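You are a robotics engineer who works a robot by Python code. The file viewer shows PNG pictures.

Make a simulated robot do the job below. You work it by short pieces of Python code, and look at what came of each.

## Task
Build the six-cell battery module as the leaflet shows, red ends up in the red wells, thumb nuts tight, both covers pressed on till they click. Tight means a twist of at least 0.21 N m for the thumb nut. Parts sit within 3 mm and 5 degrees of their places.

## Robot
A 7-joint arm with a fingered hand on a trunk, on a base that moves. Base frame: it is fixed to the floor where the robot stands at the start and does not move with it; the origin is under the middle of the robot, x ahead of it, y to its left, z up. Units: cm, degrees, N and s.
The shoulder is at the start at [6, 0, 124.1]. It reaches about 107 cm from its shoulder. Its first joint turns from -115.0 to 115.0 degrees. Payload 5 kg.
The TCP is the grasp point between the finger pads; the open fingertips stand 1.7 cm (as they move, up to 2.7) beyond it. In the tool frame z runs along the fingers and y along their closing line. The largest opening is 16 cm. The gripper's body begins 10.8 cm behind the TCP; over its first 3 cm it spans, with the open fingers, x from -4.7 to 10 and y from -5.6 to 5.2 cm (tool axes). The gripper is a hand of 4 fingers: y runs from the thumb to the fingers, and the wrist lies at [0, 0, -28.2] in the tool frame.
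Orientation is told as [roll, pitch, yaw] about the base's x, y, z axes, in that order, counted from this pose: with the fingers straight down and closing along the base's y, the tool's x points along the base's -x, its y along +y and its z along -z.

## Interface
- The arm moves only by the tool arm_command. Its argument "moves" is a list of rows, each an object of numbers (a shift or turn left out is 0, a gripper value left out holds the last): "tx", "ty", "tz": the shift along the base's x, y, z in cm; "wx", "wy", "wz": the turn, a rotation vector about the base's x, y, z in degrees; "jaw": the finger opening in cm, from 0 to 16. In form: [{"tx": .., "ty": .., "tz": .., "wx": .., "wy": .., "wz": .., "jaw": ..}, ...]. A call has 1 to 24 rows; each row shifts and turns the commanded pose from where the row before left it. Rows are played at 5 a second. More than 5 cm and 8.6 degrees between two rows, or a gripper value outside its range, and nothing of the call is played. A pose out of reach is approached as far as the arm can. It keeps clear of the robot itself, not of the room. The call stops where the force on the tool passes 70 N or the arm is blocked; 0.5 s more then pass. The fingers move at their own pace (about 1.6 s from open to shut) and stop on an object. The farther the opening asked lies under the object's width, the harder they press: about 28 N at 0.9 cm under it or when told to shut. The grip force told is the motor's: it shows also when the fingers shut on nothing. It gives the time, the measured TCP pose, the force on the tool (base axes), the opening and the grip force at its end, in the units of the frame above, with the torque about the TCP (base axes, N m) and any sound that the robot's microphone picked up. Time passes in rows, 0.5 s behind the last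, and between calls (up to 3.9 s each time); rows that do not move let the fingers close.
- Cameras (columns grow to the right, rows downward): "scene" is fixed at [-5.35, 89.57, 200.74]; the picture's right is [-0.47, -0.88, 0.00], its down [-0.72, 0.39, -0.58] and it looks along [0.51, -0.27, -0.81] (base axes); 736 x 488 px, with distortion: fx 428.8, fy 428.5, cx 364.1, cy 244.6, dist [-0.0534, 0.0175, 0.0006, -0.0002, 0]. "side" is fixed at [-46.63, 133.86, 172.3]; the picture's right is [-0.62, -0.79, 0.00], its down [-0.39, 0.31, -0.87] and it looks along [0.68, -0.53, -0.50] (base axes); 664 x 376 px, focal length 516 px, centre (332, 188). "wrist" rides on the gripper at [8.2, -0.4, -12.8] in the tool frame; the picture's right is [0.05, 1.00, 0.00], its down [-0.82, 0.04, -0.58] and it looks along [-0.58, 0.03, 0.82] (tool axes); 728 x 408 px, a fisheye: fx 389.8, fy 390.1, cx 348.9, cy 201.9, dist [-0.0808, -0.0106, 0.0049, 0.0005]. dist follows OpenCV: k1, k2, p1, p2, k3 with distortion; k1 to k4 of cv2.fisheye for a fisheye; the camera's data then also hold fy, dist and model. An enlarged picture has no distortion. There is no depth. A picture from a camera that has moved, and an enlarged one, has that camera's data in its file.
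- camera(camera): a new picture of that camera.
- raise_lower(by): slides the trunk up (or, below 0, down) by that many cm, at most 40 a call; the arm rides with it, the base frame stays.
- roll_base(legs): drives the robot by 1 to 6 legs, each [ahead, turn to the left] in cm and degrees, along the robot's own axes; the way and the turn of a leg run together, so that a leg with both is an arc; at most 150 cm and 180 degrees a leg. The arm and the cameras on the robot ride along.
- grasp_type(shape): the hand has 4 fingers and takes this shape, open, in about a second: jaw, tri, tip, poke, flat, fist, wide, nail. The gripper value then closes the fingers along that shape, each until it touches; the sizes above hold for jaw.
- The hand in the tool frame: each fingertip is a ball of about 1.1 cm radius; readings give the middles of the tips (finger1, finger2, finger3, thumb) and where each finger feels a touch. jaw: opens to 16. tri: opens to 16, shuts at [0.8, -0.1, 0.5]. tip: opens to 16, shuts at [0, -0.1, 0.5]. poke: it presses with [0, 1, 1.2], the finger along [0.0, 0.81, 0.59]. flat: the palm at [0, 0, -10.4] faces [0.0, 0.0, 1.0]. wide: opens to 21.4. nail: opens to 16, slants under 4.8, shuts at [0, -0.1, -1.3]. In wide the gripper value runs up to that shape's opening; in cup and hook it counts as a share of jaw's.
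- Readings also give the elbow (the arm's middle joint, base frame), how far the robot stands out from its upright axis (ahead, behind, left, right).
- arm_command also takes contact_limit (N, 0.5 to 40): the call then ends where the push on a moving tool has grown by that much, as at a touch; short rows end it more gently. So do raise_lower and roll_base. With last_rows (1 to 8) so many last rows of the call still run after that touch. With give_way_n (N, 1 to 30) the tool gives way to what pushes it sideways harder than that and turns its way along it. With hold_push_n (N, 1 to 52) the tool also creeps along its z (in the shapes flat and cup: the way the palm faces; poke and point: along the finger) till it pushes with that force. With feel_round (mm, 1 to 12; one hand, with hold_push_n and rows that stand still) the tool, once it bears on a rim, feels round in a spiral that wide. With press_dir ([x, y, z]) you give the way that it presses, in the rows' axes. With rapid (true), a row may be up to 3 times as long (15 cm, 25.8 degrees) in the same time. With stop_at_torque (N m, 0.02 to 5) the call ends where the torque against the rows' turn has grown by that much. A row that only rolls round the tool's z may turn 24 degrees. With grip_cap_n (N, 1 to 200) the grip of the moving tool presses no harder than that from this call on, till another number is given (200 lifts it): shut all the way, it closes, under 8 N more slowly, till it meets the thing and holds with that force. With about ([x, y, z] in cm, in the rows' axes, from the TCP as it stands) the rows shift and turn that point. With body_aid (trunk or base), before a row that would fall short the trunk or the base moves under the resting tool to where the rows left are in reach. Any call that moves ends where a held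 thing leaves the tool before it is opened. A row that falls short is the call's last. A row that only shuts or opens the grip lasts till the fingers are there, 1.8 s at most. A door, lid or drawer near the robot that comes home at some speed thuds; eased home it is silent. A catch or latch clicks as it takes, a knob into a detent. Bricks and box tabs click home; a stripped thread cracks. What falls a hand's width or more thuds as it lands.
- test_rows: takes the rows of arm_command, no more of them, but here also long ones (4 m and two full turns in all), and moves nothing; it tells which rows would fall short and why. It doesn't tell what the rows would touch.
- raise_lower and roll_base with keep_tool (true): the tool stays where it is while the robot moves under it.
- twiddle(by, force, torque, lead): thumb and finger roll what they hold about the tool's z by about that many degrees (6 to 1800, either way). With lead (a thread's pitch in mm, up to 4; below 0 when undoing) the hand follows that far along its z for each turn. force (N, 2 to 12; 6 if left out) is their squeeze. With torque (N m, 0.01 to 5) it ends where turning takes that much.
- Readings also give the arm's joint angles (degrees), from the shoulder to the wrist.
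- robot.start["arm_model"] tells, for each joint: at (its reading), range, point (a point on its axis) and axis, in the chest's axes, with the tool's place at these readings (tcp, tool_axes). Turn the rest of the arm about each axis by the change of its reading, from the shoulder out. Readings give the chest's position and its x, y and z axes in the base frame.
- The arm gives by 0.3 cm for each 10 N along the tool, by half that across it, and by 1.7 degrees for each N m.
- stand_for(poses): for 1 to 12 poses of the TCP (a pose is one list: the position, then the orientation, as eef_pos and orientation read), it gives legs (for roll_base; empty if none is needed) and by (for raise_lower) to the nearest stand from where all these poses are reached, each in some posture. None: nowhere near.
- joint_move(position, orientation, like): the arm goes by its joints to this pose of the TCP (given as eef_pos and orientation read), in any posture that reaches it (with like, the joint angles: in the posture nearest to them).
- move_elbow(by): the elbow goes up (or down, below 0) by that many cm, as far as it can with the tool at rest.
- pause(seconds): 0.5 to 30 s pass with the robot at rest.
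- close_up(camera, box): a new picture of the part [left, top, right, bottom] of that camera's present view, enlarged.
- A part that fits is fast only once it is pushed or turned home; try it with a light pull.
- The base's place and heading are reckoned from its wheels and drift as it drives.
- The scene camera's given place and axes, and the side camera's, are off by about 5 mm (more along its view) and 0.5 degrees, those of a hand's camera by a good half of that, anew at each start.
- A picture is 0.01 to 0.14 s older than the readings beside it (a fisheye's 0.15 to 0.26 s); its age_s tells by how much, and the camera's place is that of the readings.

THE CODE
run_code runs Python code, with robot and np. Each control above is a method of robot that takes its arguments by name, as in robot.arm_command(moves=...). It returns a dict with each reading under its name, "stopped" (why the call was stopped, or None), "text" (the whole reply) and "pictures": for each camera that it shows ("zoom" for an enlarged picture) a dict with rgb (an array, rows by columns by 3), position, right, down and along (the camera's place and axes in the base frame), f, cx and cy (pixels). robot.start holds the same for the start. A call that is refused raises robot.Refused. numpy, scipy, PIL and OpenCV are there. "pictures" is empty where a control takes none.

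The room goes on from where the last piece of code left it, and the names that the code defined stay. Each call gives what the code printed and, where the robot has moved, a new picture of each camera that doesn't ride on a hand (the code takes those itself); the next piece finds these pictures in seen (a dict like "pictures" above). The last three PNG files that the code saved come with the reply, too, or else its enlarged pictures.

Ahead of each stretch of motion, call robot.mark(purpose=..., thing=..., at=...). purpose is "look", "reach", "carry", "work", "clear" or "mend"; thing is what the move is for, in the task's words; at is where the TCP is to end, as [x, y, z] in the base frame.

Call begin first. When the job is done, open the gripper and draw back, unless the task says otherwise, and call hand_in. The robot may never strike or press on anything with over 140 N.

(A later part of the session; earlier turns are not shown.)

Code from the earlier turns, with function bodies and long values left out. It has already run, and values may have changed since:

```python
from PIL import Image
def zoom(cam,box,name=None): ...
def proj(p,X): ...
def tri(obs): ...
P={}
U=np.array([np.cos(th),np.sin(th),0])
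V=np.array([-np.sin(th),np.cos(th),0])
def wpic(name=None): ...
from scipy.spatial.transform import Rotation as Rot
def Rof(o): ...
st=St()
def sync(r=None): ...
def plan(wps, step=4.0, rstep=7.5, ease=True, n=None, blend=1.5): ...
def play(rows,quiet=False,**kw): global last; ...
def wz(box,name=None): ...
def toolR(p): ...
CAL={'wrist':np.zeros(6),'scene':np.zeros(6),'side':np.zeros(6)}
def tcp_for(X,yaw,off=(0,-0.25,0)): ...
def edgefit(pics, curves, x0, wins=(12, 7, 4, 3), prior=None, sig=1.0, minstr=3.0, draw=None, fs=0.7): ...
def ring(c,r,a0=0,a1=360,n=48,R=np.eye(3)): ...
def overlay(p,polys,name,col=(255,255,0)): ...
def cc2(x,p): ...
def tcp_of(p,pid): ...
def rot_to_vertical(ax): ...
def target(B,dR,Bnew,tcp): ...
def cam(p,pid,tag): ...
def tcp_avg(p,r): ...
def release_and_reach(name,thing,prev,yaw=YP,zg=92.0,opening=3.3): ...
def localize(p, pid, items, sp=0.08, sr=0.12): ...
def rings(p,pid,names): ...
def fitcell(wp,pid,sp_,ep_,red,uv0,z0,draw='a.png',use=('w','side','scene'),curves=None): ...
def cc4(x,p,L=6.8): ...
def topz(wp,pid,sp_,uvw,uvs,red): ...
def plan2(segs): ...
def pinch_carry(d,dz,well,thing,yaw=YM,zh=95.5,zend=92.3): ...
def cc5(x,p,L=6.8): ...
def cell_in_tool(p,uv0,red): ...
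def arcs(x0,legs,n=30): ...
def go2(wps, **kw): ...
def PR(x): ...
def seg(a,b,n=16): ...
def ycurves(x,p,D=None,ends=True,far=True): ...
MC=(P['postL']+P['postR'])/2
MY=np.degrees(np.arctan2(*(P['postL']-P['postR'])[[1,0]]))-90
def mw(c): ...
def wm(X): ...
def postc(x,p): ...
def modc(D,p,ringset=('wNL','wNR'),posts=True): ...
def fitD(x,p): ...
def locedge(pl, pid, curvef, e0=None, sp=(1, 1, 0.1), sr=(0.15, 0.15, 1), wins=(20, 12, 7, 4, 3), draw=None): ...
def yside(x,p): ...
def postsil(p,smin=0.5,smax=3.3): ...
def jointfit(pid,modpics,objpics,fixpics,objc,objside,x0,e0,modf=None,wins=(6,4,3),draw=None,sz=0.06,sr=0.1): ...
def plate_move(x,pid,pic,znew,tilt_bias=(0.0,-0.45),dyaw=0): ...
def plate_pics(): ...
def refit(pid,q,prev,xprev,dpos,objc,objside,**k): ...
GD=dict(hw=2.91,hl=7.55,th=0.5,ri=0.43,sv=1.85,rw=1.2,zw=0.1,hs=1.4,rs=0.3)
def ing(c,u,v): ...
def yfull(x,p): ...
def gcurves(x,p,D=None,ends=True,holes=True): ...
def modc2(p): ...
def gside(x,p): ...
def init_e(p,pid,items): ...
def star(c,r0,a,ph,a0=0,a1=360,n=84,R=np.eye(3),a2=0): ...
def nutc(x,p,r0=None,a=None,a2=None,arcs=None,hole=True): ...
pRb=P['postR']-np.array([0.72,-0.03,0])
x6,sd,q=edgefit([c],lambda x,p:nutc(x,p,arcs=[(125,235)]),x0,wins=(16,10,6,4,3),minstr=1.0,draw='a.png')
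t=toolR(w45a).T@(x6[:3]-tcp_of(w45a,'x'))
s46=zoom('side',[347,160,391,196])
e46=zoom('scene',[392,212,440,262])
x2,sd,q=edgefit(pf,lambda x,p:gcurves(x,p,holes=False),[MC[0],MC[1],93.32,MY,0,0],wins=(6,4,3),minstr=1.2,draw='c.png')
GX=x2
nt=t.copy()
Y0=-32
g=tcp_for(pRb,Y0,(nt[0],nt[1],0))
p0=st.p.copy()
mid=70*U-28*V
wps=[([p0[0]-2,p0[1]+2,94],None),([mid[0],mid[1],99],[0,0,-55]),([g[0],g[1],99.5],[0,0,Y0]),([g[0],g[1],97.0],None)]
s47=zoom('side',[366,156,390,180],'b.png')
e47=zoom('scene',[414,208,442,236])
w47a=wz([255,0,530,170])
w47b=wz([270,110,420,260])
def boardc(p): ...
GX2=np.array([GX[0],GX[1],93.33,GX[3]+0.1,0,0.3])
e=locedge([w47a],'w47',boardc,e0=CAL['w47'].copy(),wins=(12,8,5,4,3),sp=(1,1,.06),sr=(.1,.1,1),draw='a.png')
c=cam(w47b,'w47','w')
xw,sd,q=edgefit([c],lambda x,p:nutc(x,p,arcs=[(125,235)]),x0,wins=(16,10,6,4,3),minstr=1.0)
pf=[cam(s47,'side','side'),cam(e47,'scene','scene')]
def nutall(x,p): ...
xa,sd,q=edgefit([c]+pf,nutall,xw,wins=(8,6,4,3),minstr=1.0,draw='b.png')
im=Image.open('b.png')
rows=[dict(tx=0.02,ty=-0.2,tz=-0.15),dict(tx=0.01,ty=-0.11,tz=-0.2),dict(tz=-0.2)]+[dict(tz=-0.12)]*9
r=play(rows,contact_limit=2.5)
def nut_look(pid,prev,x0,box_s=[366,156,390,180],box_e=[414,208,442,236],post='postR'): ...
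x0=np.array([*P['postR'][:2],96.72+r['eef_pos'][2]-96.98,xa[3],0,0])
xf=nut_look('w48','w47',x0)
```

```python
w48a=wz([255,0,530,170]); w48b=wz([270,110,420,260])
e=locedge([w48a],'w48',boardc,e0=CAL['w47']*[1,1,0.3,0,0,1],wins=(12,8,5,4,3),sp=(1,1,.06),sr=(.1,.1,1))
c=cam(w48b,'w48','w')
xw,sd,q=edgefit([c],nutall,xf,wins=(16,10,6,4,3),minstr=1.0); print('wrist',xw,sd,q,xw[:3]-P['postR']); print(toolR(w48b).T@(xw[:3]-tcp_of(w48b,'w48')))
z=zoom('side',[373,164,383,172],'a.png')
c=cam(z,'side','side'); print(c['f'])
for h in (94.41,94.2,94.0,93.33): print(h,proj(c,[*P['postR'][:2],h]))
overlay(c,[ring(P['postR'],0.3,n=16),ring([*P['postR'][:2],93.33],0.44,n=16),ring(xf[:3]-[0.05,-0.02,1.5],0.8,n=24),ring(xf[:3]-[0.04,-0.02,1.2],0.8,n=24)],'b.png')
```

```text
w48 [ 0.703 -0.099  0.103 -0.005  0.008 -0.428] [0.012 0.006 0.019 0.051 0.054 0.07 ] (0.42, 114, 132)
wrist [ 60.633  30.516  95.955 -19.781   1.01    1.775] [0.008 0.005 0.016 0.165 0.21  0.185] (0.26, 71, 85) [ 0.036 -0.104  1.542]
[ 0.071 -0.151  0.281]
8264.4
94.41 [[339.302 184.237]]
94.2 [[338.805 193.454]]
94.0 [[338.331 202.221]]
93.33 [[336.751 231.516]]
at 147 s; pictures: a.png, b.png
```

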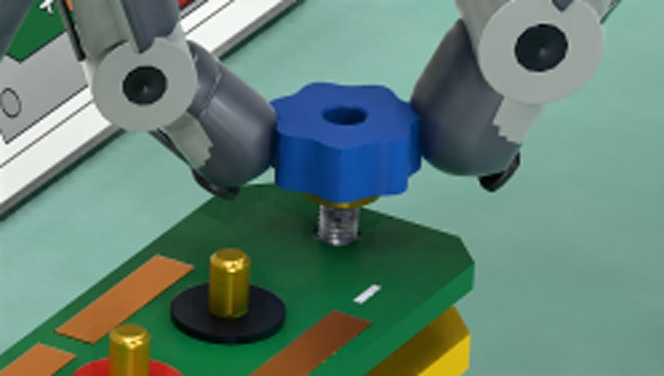

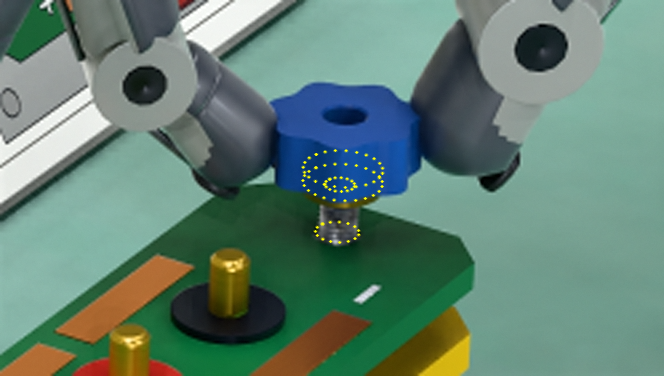

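```python
robot.mark(purpose='work',thing='right thumb nut',at=[st.p[0],st.p[1],95.1])
axn=Rot.from_euler('xy',[1.0,1.9],degrees=True).as_matrix()[:,2]; dR=rot_to_vertical(axn)
B=np.array([*(P['postR'][:2]+[-0.03,-0.06]),94.38]); tcp=tcp_of(w48b,'w48')
p1,R1=target(B,dR,[*P['postR'][:2],94.42],tcp)
rows=plan([(p1,R1)],n=1)+[dict(tz=-0.08)]*7
r=play(rows,contact_limit=3)
x0=np.array([*P['postR'][:2],95.98+r['eef_pos'][2]-96.17,xf[3],0,0])
xf=nut_look('w49','w48',x0)
w49a=wz([255,0,530,170]); w49b=wz([270,110,420,260])
e=locedge([w49a],'w49',boardc,e0=CAL['w48']*[1,1,0.3,0,0,1],wins=(12,8,5,4,3),sp=(1,1,.06),sr=(.1,.1,1))
xw,sd,q=edgefit([cam(w49b,'w49','w')],nutall,xf,wins=(16,10,6,4,3),minstr=1.0); print('wrist',xw,sd,q,xw[:3]-P['postR']); print(toolR(w49b).T@(xw[:3]-tcp_of(w49b,'w49')))
```

```text
{'stopped': None, 'time_s': 148.5, 'eef_pos': [59.99, 30.67, 95.73], 'orientation': [0.4, -2.4, -32.2], 'contact_force': [0.7, 0.4, -0.2], 'moment': [0.03, -0.01, -0.03], 'finger_gap': 2.72, 'grip_force': 4.8, 'fingertips': [[2.96, 10.24, 0.1], [-0.1, 2.43, 0.54], [-2.96, 10.14, 0.18], [-0.05, -2.61, 0.4]], 'joint angles': [-57.9, 45.5, 16.6, 90.9, -34.1, 54.5, 12.7]}
  > touch: [-, [0.23, 1.61, 0.56], -, [0.23, -1.46, 0.33]]
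  > joints allow a turn about the tool's z of: [210.0, -200.0]
  meas-cmd [-0.068  0.108  0.075] [0.104 0.101 0.006]
fixed [ 60.51   30.682  95.516 -19.937   0.378   0.724] [0.009 0.009 0.008 0.387 0.224 0.219] (0.26, 147, 170) [-0.087  0.061  1.104]
w49 [ 0.787 -0.007  0.093 -0.005  0.011 -0.417] [0.011 0.006 0.019 0.051 0.056 0.073] (0.49, 103, 129)
wrist [ 60.575  30.613  95.47  -19.861   0.216   0.077] [0.008 0.005 0.015 0.16  0.206 0.173] (0.26, 71, 85) [-0.022 -0.008  1.057]
[ 0.087 -0.149  0.349]
at 149 s; pictures: scene, side, a.png, c.png, b.png
```

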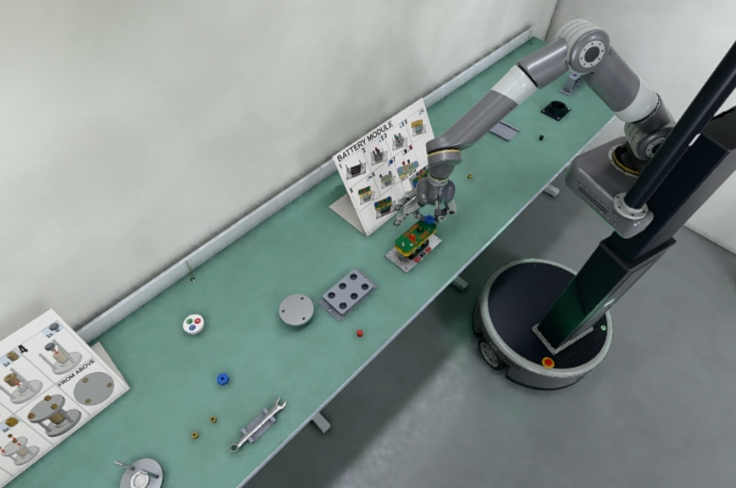

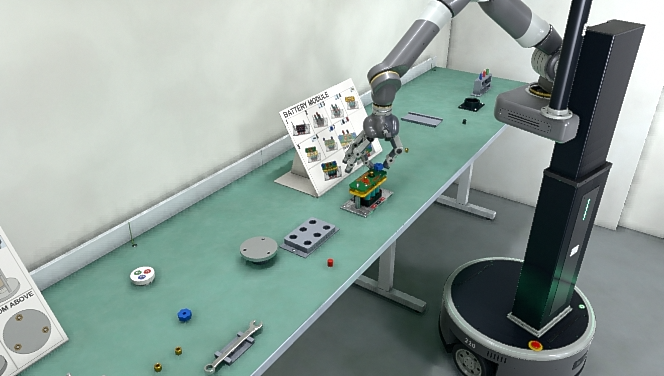

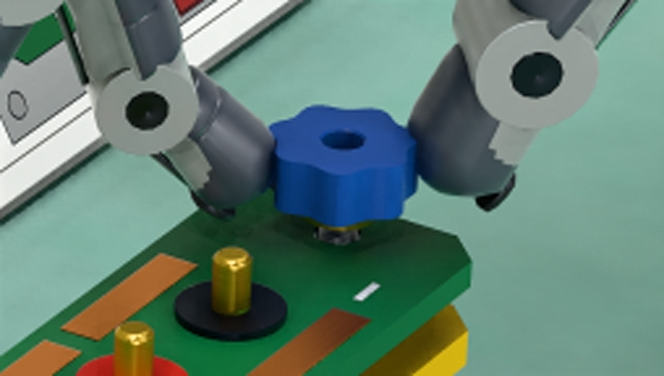

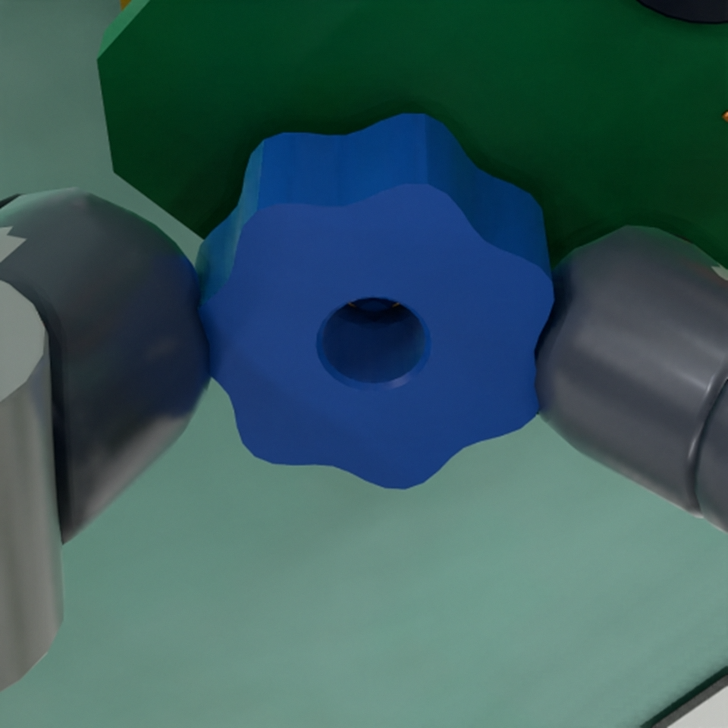

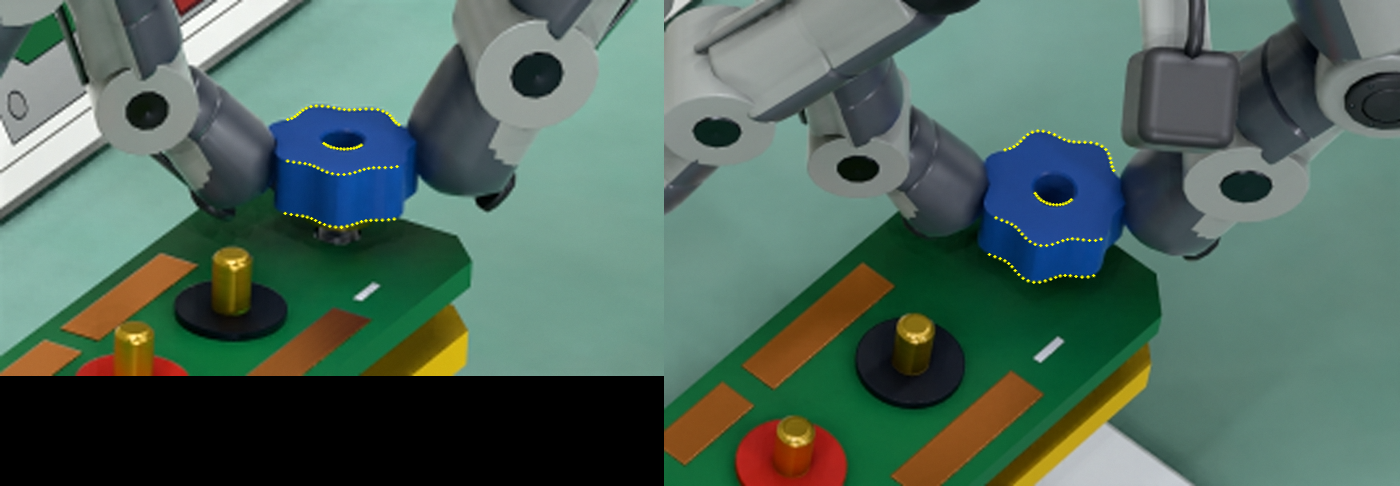

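```python
r=play([dict(tz=-0.08)]*8,contact_limit=2.5)
x0=np.array([*P['postR'][:2],95.5+r['eef_pos'][2]-95.73,xf[3],0,0])
xf=nut_look('w50','w49',x0)
```

```text
{'stopped': "stopped in row 4: the force on the tool changed by as much as was asked; the commanded pose now lies on the row's line, as far along as the tool got", 'time_s': 149.9, 'eef_pos': [59.84, 30.64, 95.79], 'orientation': [0.3, -2.4, -32.2], 'contact_force': [0.8, -0.1, 1.2], 'moment': [0.0, 0.0, 0.0], 'finger_gap': 2.67, 'grip_force': 8.5, 'fingertips': [[3.03, 9.62, 0.37], [0.04, 2.35, 0.61], [-3.02, 9.58, 0.39], [-0.05, -2.61, 0.4]], 'joint angles': [-57.9, 45.7, 16.6, 90.7, -34.1, 54.6, 12.6]}
  > touch: [-, [0.14, 1.48, 0.46], -, [0.14, -1.56, 0.48]]
  > joints allow a turn about the tool's z of: [210.0, -200.0]
  > stopped in row 4: the force on the tool changed by as much as was asked; the commanded pose now lies on the row's line, as far along as the tool got
  meas-cmd [-0.218  0.078  0.775] [0.019 0.154 0.001]
fixed [ 60.51   30.681  95.515 -19.858   0.404   0.688] [0.009 0.009 0.008 0.385 0.226 0.222] (0.28, 147, 170) [-0.087  0.06   1.102]
at 150 s; pictures: scene, side, a.png, c.png, b.png
```

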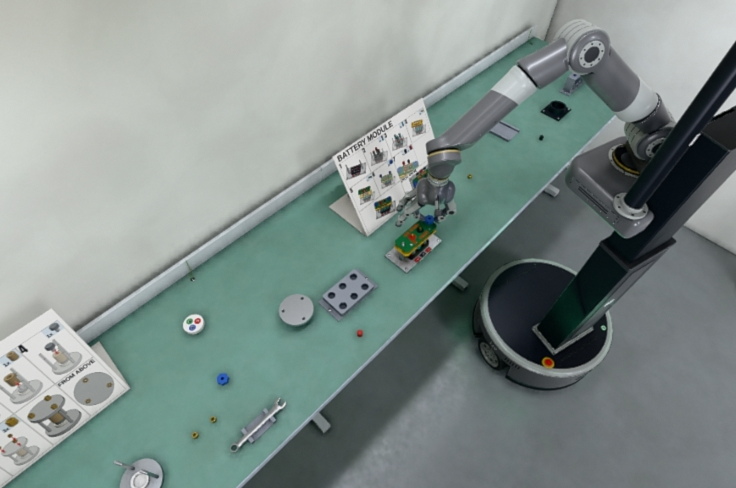

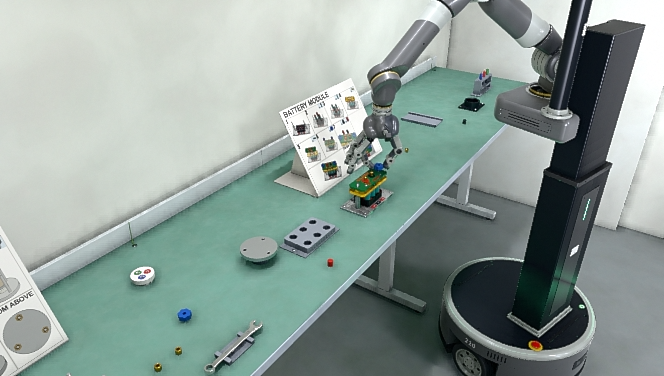

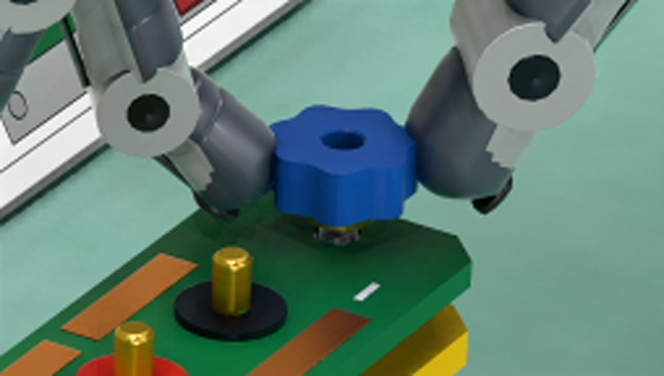

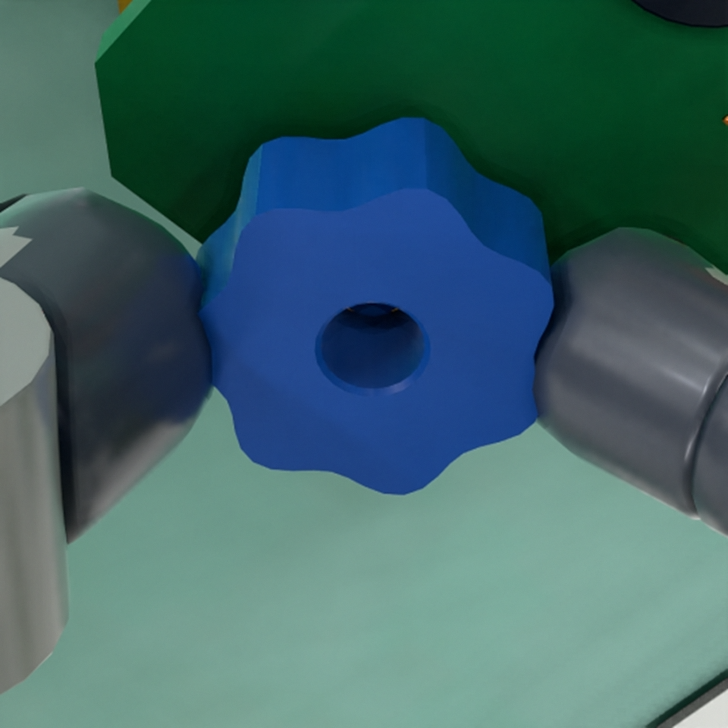

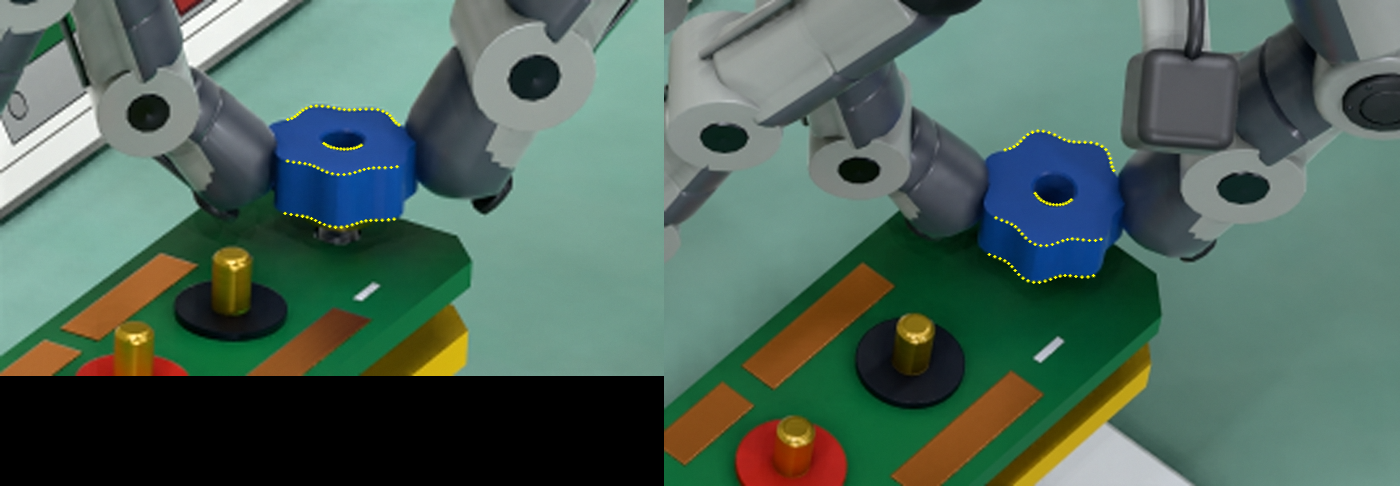

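```python
Rn=Rof([0,0,-80]); off=np.array([0.07,-0.15,0.3])
p1=st.p+st.R@off-Rn@np.array([0.03,-0.15,0.3]); p1[2]=st.p[2]-0.06
rows=plan([(p1,Rn)],rstep=8,ease=False)
r=play(rows,stop_at_torque=0.15)
x0=xf.copy(); x0[3]-=47
xf1=nut_look('w51','w49',x0); print(xf1-xf)
w51b=wz([270,110,420,260])
xw,sd,q=edgefit([cam(w51b,'x','w')],nutall,[*(tcp_of(w51b,'x')+toolR(w51b)@off),xf1[3]+0.4,0,0],wins=(16,10,6,4,3),minstr=1.0); print('wrist',xw,sd,q); print(toolR(w51b).T@(xw[:3]-tcp_of(w51b,'x')))
```

```text
{'stopped': None, 'time_s': 151.4, 'eef_pos': [59.97, 30.48, 95.58], 'orientation': [-0.3, 0.1, -80.2], 'contact_force': [-1.7, 0.1, 0.6], 'moment': [0.0, 0.02, 0.02], 'finger_gap': 2.75, 'grip_force': 10.4, 'fingertips': [[3.03, 9.47, 0.43], [0.01, 2.23, 0.55], [-2.93, 9.58, 0.37], [-0.05, -2.61, 0.4]], 'joint angles': [-62.7, 44.5, 7.9, 91.2, -21.4, 52.5, 51.6]}
  > touch: [-, [0.24, 1.42, 0.57], -, [0.32, -1.55, 0.44]]
  > joints allow a turn about the tool's z of: [170.0, -250.0]
  meas-cmd [ 0.105 -0.061 -0.15 ] [ 0.047  0.313 -0.2  ]
fixed [ 60.508  30.683  95.503 -65.768   0.42    0.724] [0.009 0.01  0.008 0.436 0.234 0.251] (0.48, 137, 170) [-0.09   0.063  1.091]
[ -0.002   0.002  -0.012 -45.91    0.016   0.037]
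wrist [ 59.711  30.726  95.37  -65.887   0.268   0.52 ] [0.003 0.008 0.015 0.157 0.153 0.227] (0.25, 71, 85)
[ 0.176 -0.215  0.249]
at 151 s; pictures: scene, side, a.png, c.png, b.png
```

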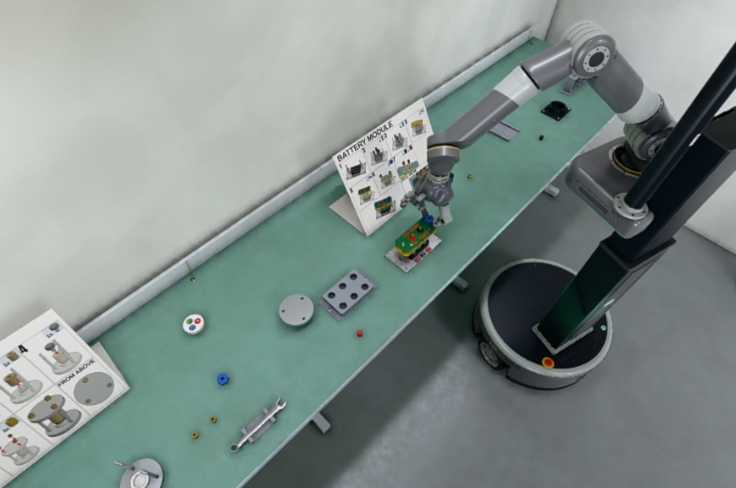

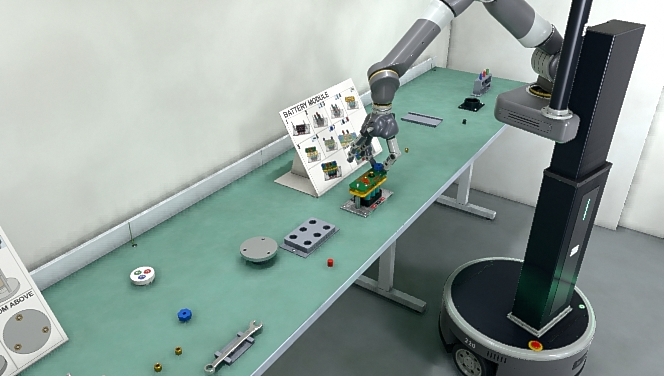

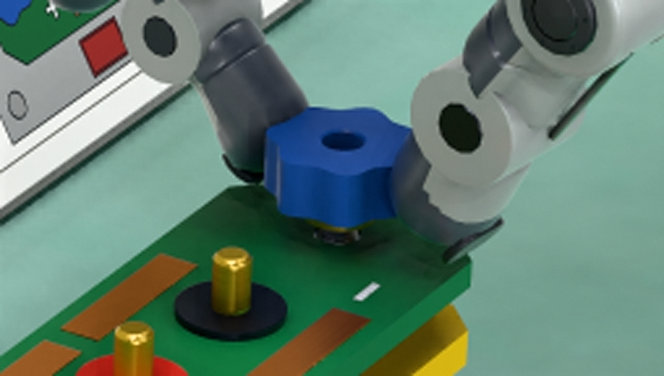

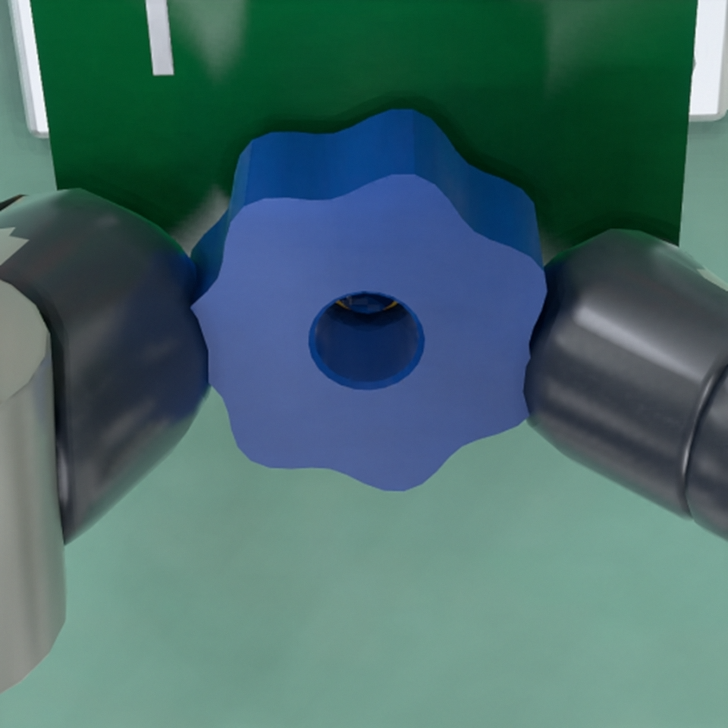

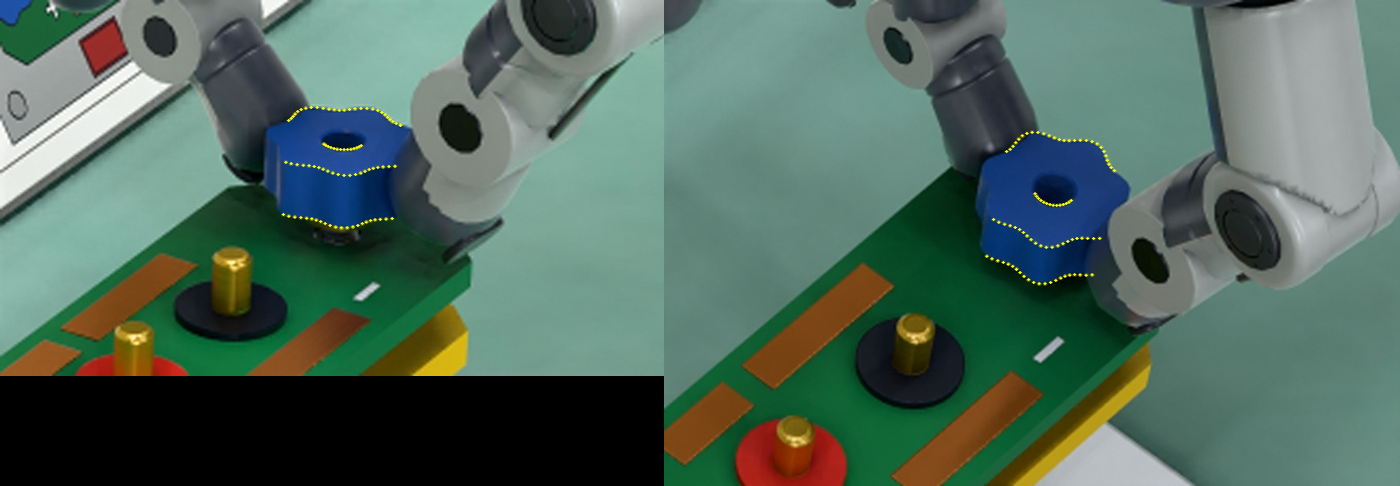

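```python
d=st.R@np.array([0.17,-0.06,0])
r=play([dict(tx=float(d[0]),ty=float(d[1]))],quiet=True)
r=robot.twiddle(by=720,force=6,lead=1.25); last=r; print(r['text']); sync(); st.jaw=r['finger_gap']
def nut_find(z,prevx,**k):
    s=zoom('side',k.get('box_s',[366,156,390,180]),'a.png'); e_=zoom('scene',k.get('box_e',[414,208,442,236]))
    pf=[cam(s,'side','side'),cam(e_,'scene','scene')]; best=None
    for ph in np.arange(0,51.4,10.3):
        x,sd,q=edgefit(pf,lambda x,p:nutall(np.array([*prevx[:2],*x,*prevx[4:6]]),p),[z,ph],wins=(10,6,4,3),minstr=1.0)
        if best is None or q[1]>best[1][1]: best=(x,q)
    x,sd,q=edgefit(pf,lambda x,p:nutall(np.array([*prevx[:2],*x,*prevx[4:6]]),p),best[0],wins=(4,3),minstr=1.0,draw='b.png')
    print('nut top z, phase',x,q); wb=wz([270,110,420,260],'c.png')
    c=cam(wb,'x','w'); xw,sd,q=edgefit([c],lambda y,p:nutall(np.array([*y,0,0]),p),[*(tcp_of(wb,'x')+toolR(wb)@np.array([0.05,-0.15,0.3])),x[1]+0.4],wins=(20,14,10,6,4,3),minstr=1.0); print('in tool',toolR(wb).T@(xw[:3]-tcp_of(wb,'x')),xw[3],q)
    return np.array([*prevx[:2],*x,*prevx[4:6]])
xf2=nut_find(95.28,xf1)
```

```text
time_s: 222.4
eef_pos: [59.76, 30.91, 95.86]
orientation: [-0.3, 1.1, 129.5]
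contact_force: [0.2, 0.6, 0.0]
mean force: [-0.03, -0.06, -0.01]
moment: [-0.01, 0.0, -0.01]
finger_gap: 8.59
grip_force: 0.0
shape: tip
fingertips: [[3.06, 12.21, -1.27], [-0.09, 5.43, 0.6], [-3.0, 12.35, -1.42], [0.03, -5.62, 0.46]]
joint angles: [-94.2, 50.4, -35.9, 90.5, 18.2, 59.3, 172.0]
elbow: [38.43, 5.75, 146.14]
trunk travel left (down, up): [-85.0, 14.0]
robot x, y, heading: [33.52, -26.32, 1.1]
stands out: [36.1, 30.2, 63.5, 34.5]
chest position: [33.32, -26.04, 124.21]
chest axes: [[0.9997, 0.0239, 0.0], [-0.0239, 0.9997, -0.0003], [0.0, 0.0003, 1.0]]
fingers rolled: 690.0
strokes: 7
nut top z, phase [95.251 31.363] (0.27, 140, 170)
in tool [-0.113 -0.2    0.679] 31.98492815226129 (0.26, 72, 85)
at 222 s; pictures: scene, side, a.png, b.png, c.png
```

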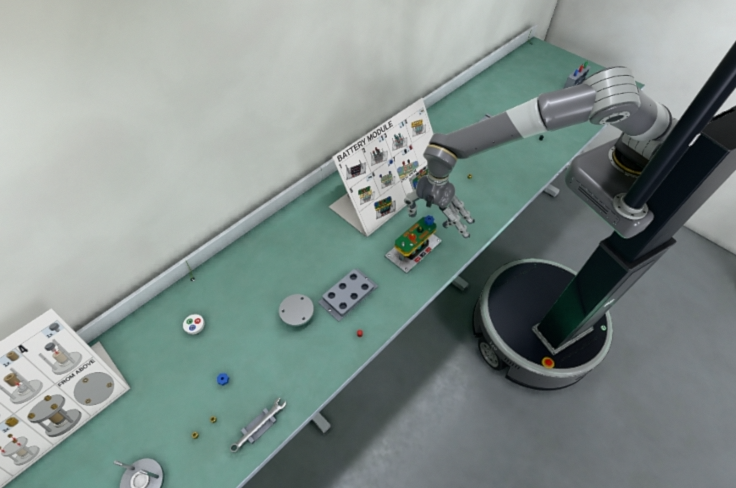

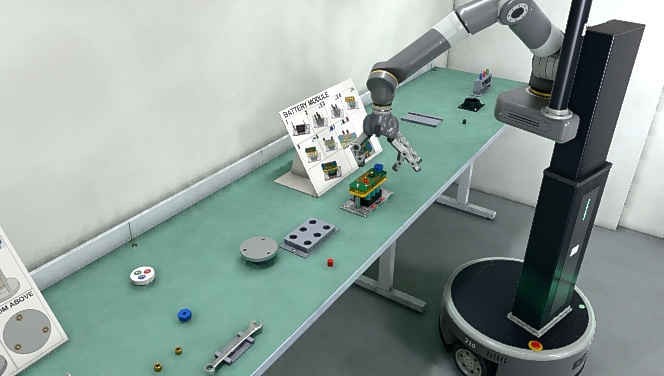

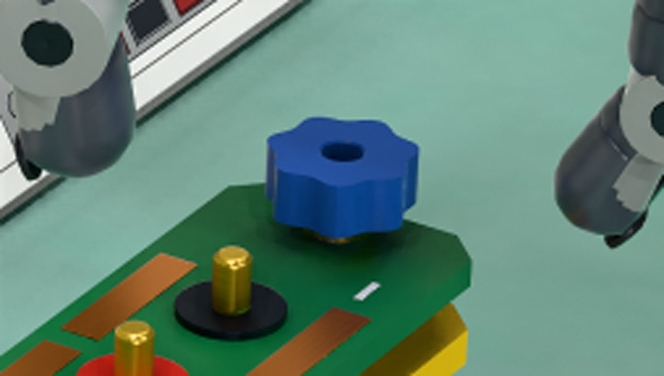

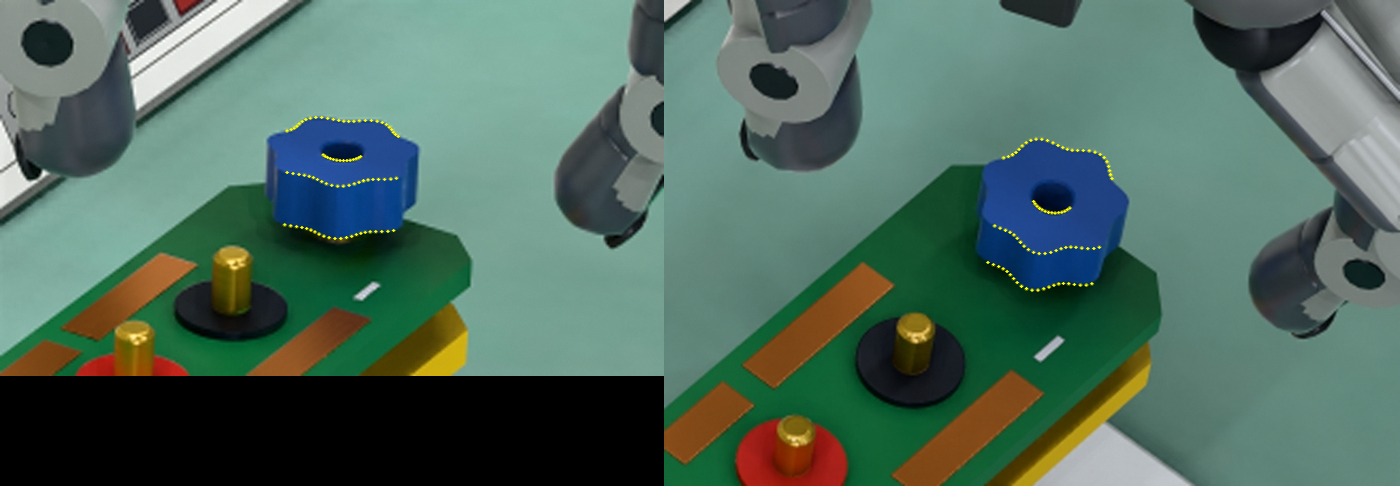

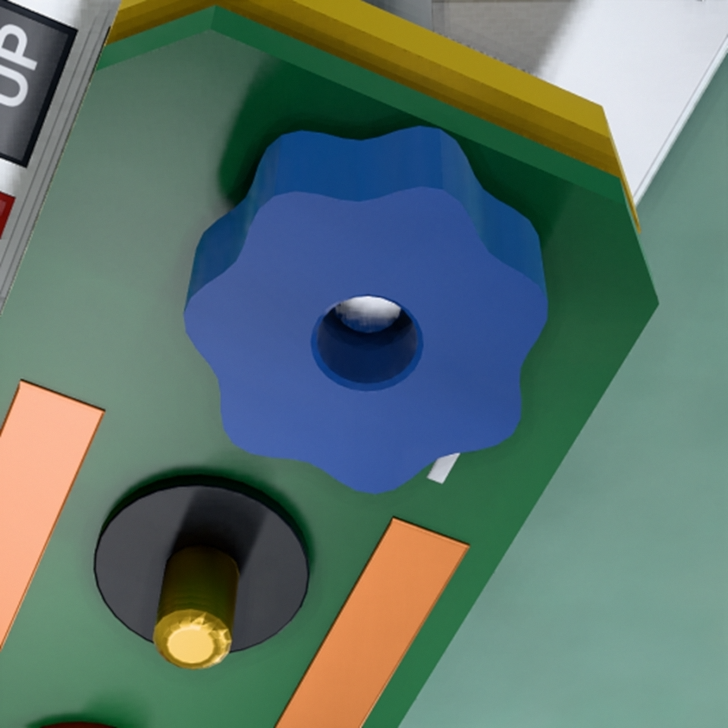

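```python
s52=zoom('side',[347,160,391,196]); e52=zoom('scene',[392,212,440,262])
pf=[cam(s52,'side','side'),cam(e52,'scene','scene')]
x2,sd,q=edgefit(pf,lambda x,p:gcurves(x,p,holes=False),GX,wins=(6,4,3),minstr=1.2,draw='c.png'); print(x2,wm(x2[:3]),x2[3]-MY,sd,q); print(GX)
cs_,ce_=cam(s46,'side','side'),cam(e46,'scene','scene')
for n,a,b in [('studB',(360,128),(1072-664,153)),('studR',(294,177),(995-664,218))]:
    X,e=tri([(cs_,*a),(ce_,*b)]); print(n,X,wm(X),e)
```

```text
[58.705 36.552 93.324 17.569  0.14   0.75 ] [-0.003 -0.001 93.324] -0.09762428914968169 [0.011 0.01  0.011 0.098 0.119 0.094] (0.41, 301, 408)
[58.693 36.568 93.328 17.45   0.071  0.769]
studB [59.128 34.923 94.796] [-0.095 -1.681 94.796] [0.03, 0.03]
studR [58.06  38.495 94.764] [-0.028  2.047 94.764] [0.02, 0.02]
at 222 s; pictures: c.png
```

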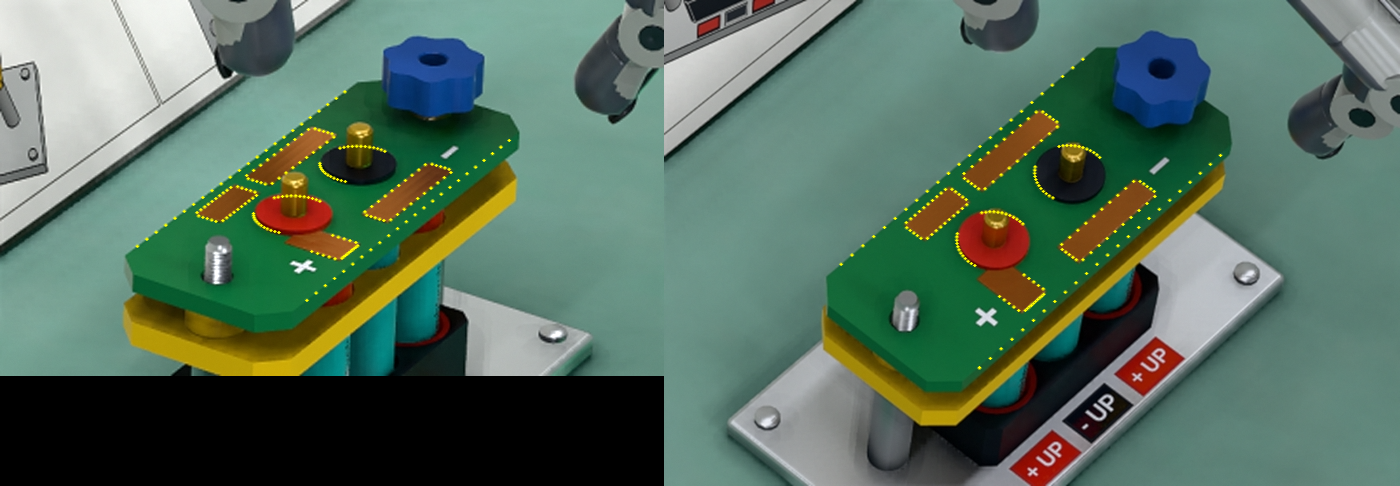

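```python
NC=np.array([59.8,30.68,0]); YA=-24.
p0=st.p.copy()
wps=[([p0[0],p0[1],97.6],[0,0,135]),([p0[0],p0[1],97.6],[0,0,215],6.5),([NC[0],NC[1],97.6],[0,0,270],4.6),([NC[0],NC[1],95.5],[0,0,360+YA],4.2)]
rows=plan(wps,step=1.5,rstep=8.4,blend=0.3,ease=False); print(len(rows))
r=play(rows+[dict(tz=0.0)])
def nut_in_tool(ph,name='c.png',z0=0.25):
    wb=wz([270,110,420,260],name); c=cam(wb,'x','w'); best=None
    for dph in (0,17,34):
        xw,sd,q=edgefit([c],lambda y,p:nutall(np.array([*y,0,0]),p),[*(tcp_of(wb,'x')+toolR(wb)@np.array([0.0,-0.1,z0])),ph+dph],wins=(30,20,14,10,6,4,3),minstr=1.0)
        if best is None or q[1]>best[1][1]: best=(xw,q)
    t=toolR(wb).T@(best[0][:3]-tcp_of(wb,'x')); print('in tool',t,best[0],best[1]); return t,best[0]
t,xw=nut_in_tool(xf2[3]+0.4)
```

```text
26
{'stopped': None, 'time_s': 227.7, 'eef_pos': [59.8, 30.52, 96.06], 'orientation': [0.0, 0.0, -40.0], 'contact_force': [-0.9, 0.0, -0.4], 'moment': [0.02, 0.02, -0.03], 'finger_gap': 4.31, 'grip_force': 0.2, 'fingertips': [[3.02, 12.48, -1.53], [0.0, 3.24, 0.66], [-3.03, 12.45, -1.55], [0.01, -3.42, 0.33]], 'joint angles': [-61.5, 44.1, 10.0, 91.4, -23.8, 52.7, 13.1]}
  > joints allow a turn about the tool's z of: [210.0, -210.0]
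  meas-cmd [ 0.    -0.16   0.045] [-0.    -0.     0.185]
{'stopped': None, 'time_s': 228.5, 'eef_pos': [59.87, 30.71, 95.44], 'orientation': [0.0, 0.0, -24.1], 'contact_force': [-0.3, 0.1, -0.6], 'moment': [0.0, 0.0, -0.02], 'finger_gap': 4.23, 'grip_force': 0.0, 'fingertips': [[3.02, 12.48, -1.53], [0.0, 3.24, 0.66], [-3.03, 12.45, -1.55], [0.01, -3.42, 0.33]], 'joint angles': [-59.0, 45.1, 13.4, 91.3, -27.3, 52.6, -0.3]}
  > joints allow a turn about the tool's z of: [220.0, -190.0]
  meas-cmd [ 0.07  0.03 -0.06] [-0.  -0.  -0.1]
in tool [-0.08   0.021  0.503] [60.022 30.68  94.897 35.941] (0.26, 70, 85)
at 228 s; pictures: scene, side, c.png
```

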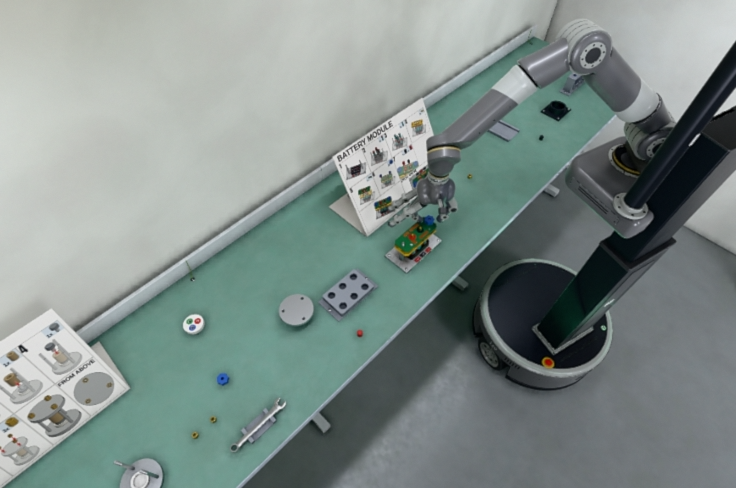

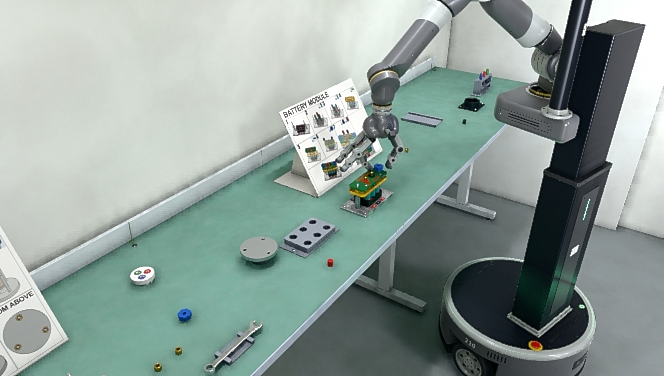

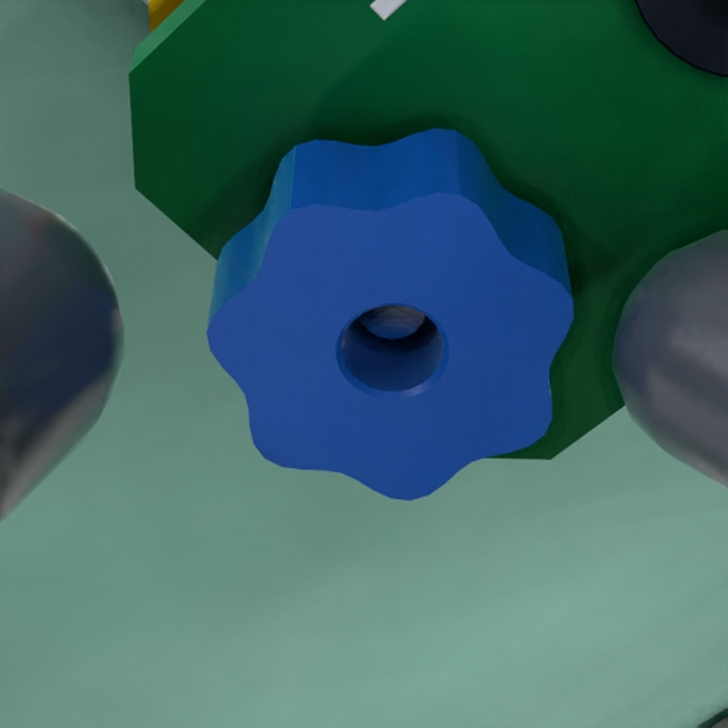

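```python
def roll_rows(deg,per=22):
    n=int(np.ceil(abs(deg)/per)); return [dict(wz=deg/n)]*n
def stroke(deg=-108,cap=7,tq=0.12,quiet=True):
    r=play([dict(jaw=1.5)],grip_cap_n=cap,quiet=True); g=(r['finger_gap'],r['grip_force'])
    r=play(roll_rows(deg),stop_at_torque=tq,quiet=True)
    touch=[l for l in r['text'].split('\n') if l.startswith('touch') or 'sound' in l or 'heard' in l]
    print('grip',g,'end',r['eef_pos'],r['orientation'],r['contact_force'],r['moment'],r['finger_gap'],r['grip_force'],touch,r['stopped'])
    return r
r=stroke()
t,xw=nut_in_tool(xf2[3]+0.4-108)
xf3=nut_find(95.21,xf2)
```

```text
grip (2.89, 6.9) end [59.75, 30.71, 95.57] [-0.3, 0.2, -132.5] [-2.2, -0.8, -0.1] [0.05, 0.03, 0.05] 2.76 6.7 ['touch: [-, [0.05, 1.38, 0.55], -, [0.14, -1.52, 0.41]]'] None
in tool [ 0.04  -0.247  0.39 ] [ 59.775  30.881  95.103 -23.954] (0.48, 58, 85)
nut top z, phase [95.406  6.419] (1.59, 42, 122)
in tool [ 0.039 -0.247  0.391] 27.47026521345183 (0.47, 56, 85)
at 231 s; pictures: scene, side, a.png, b.png, c.png
```

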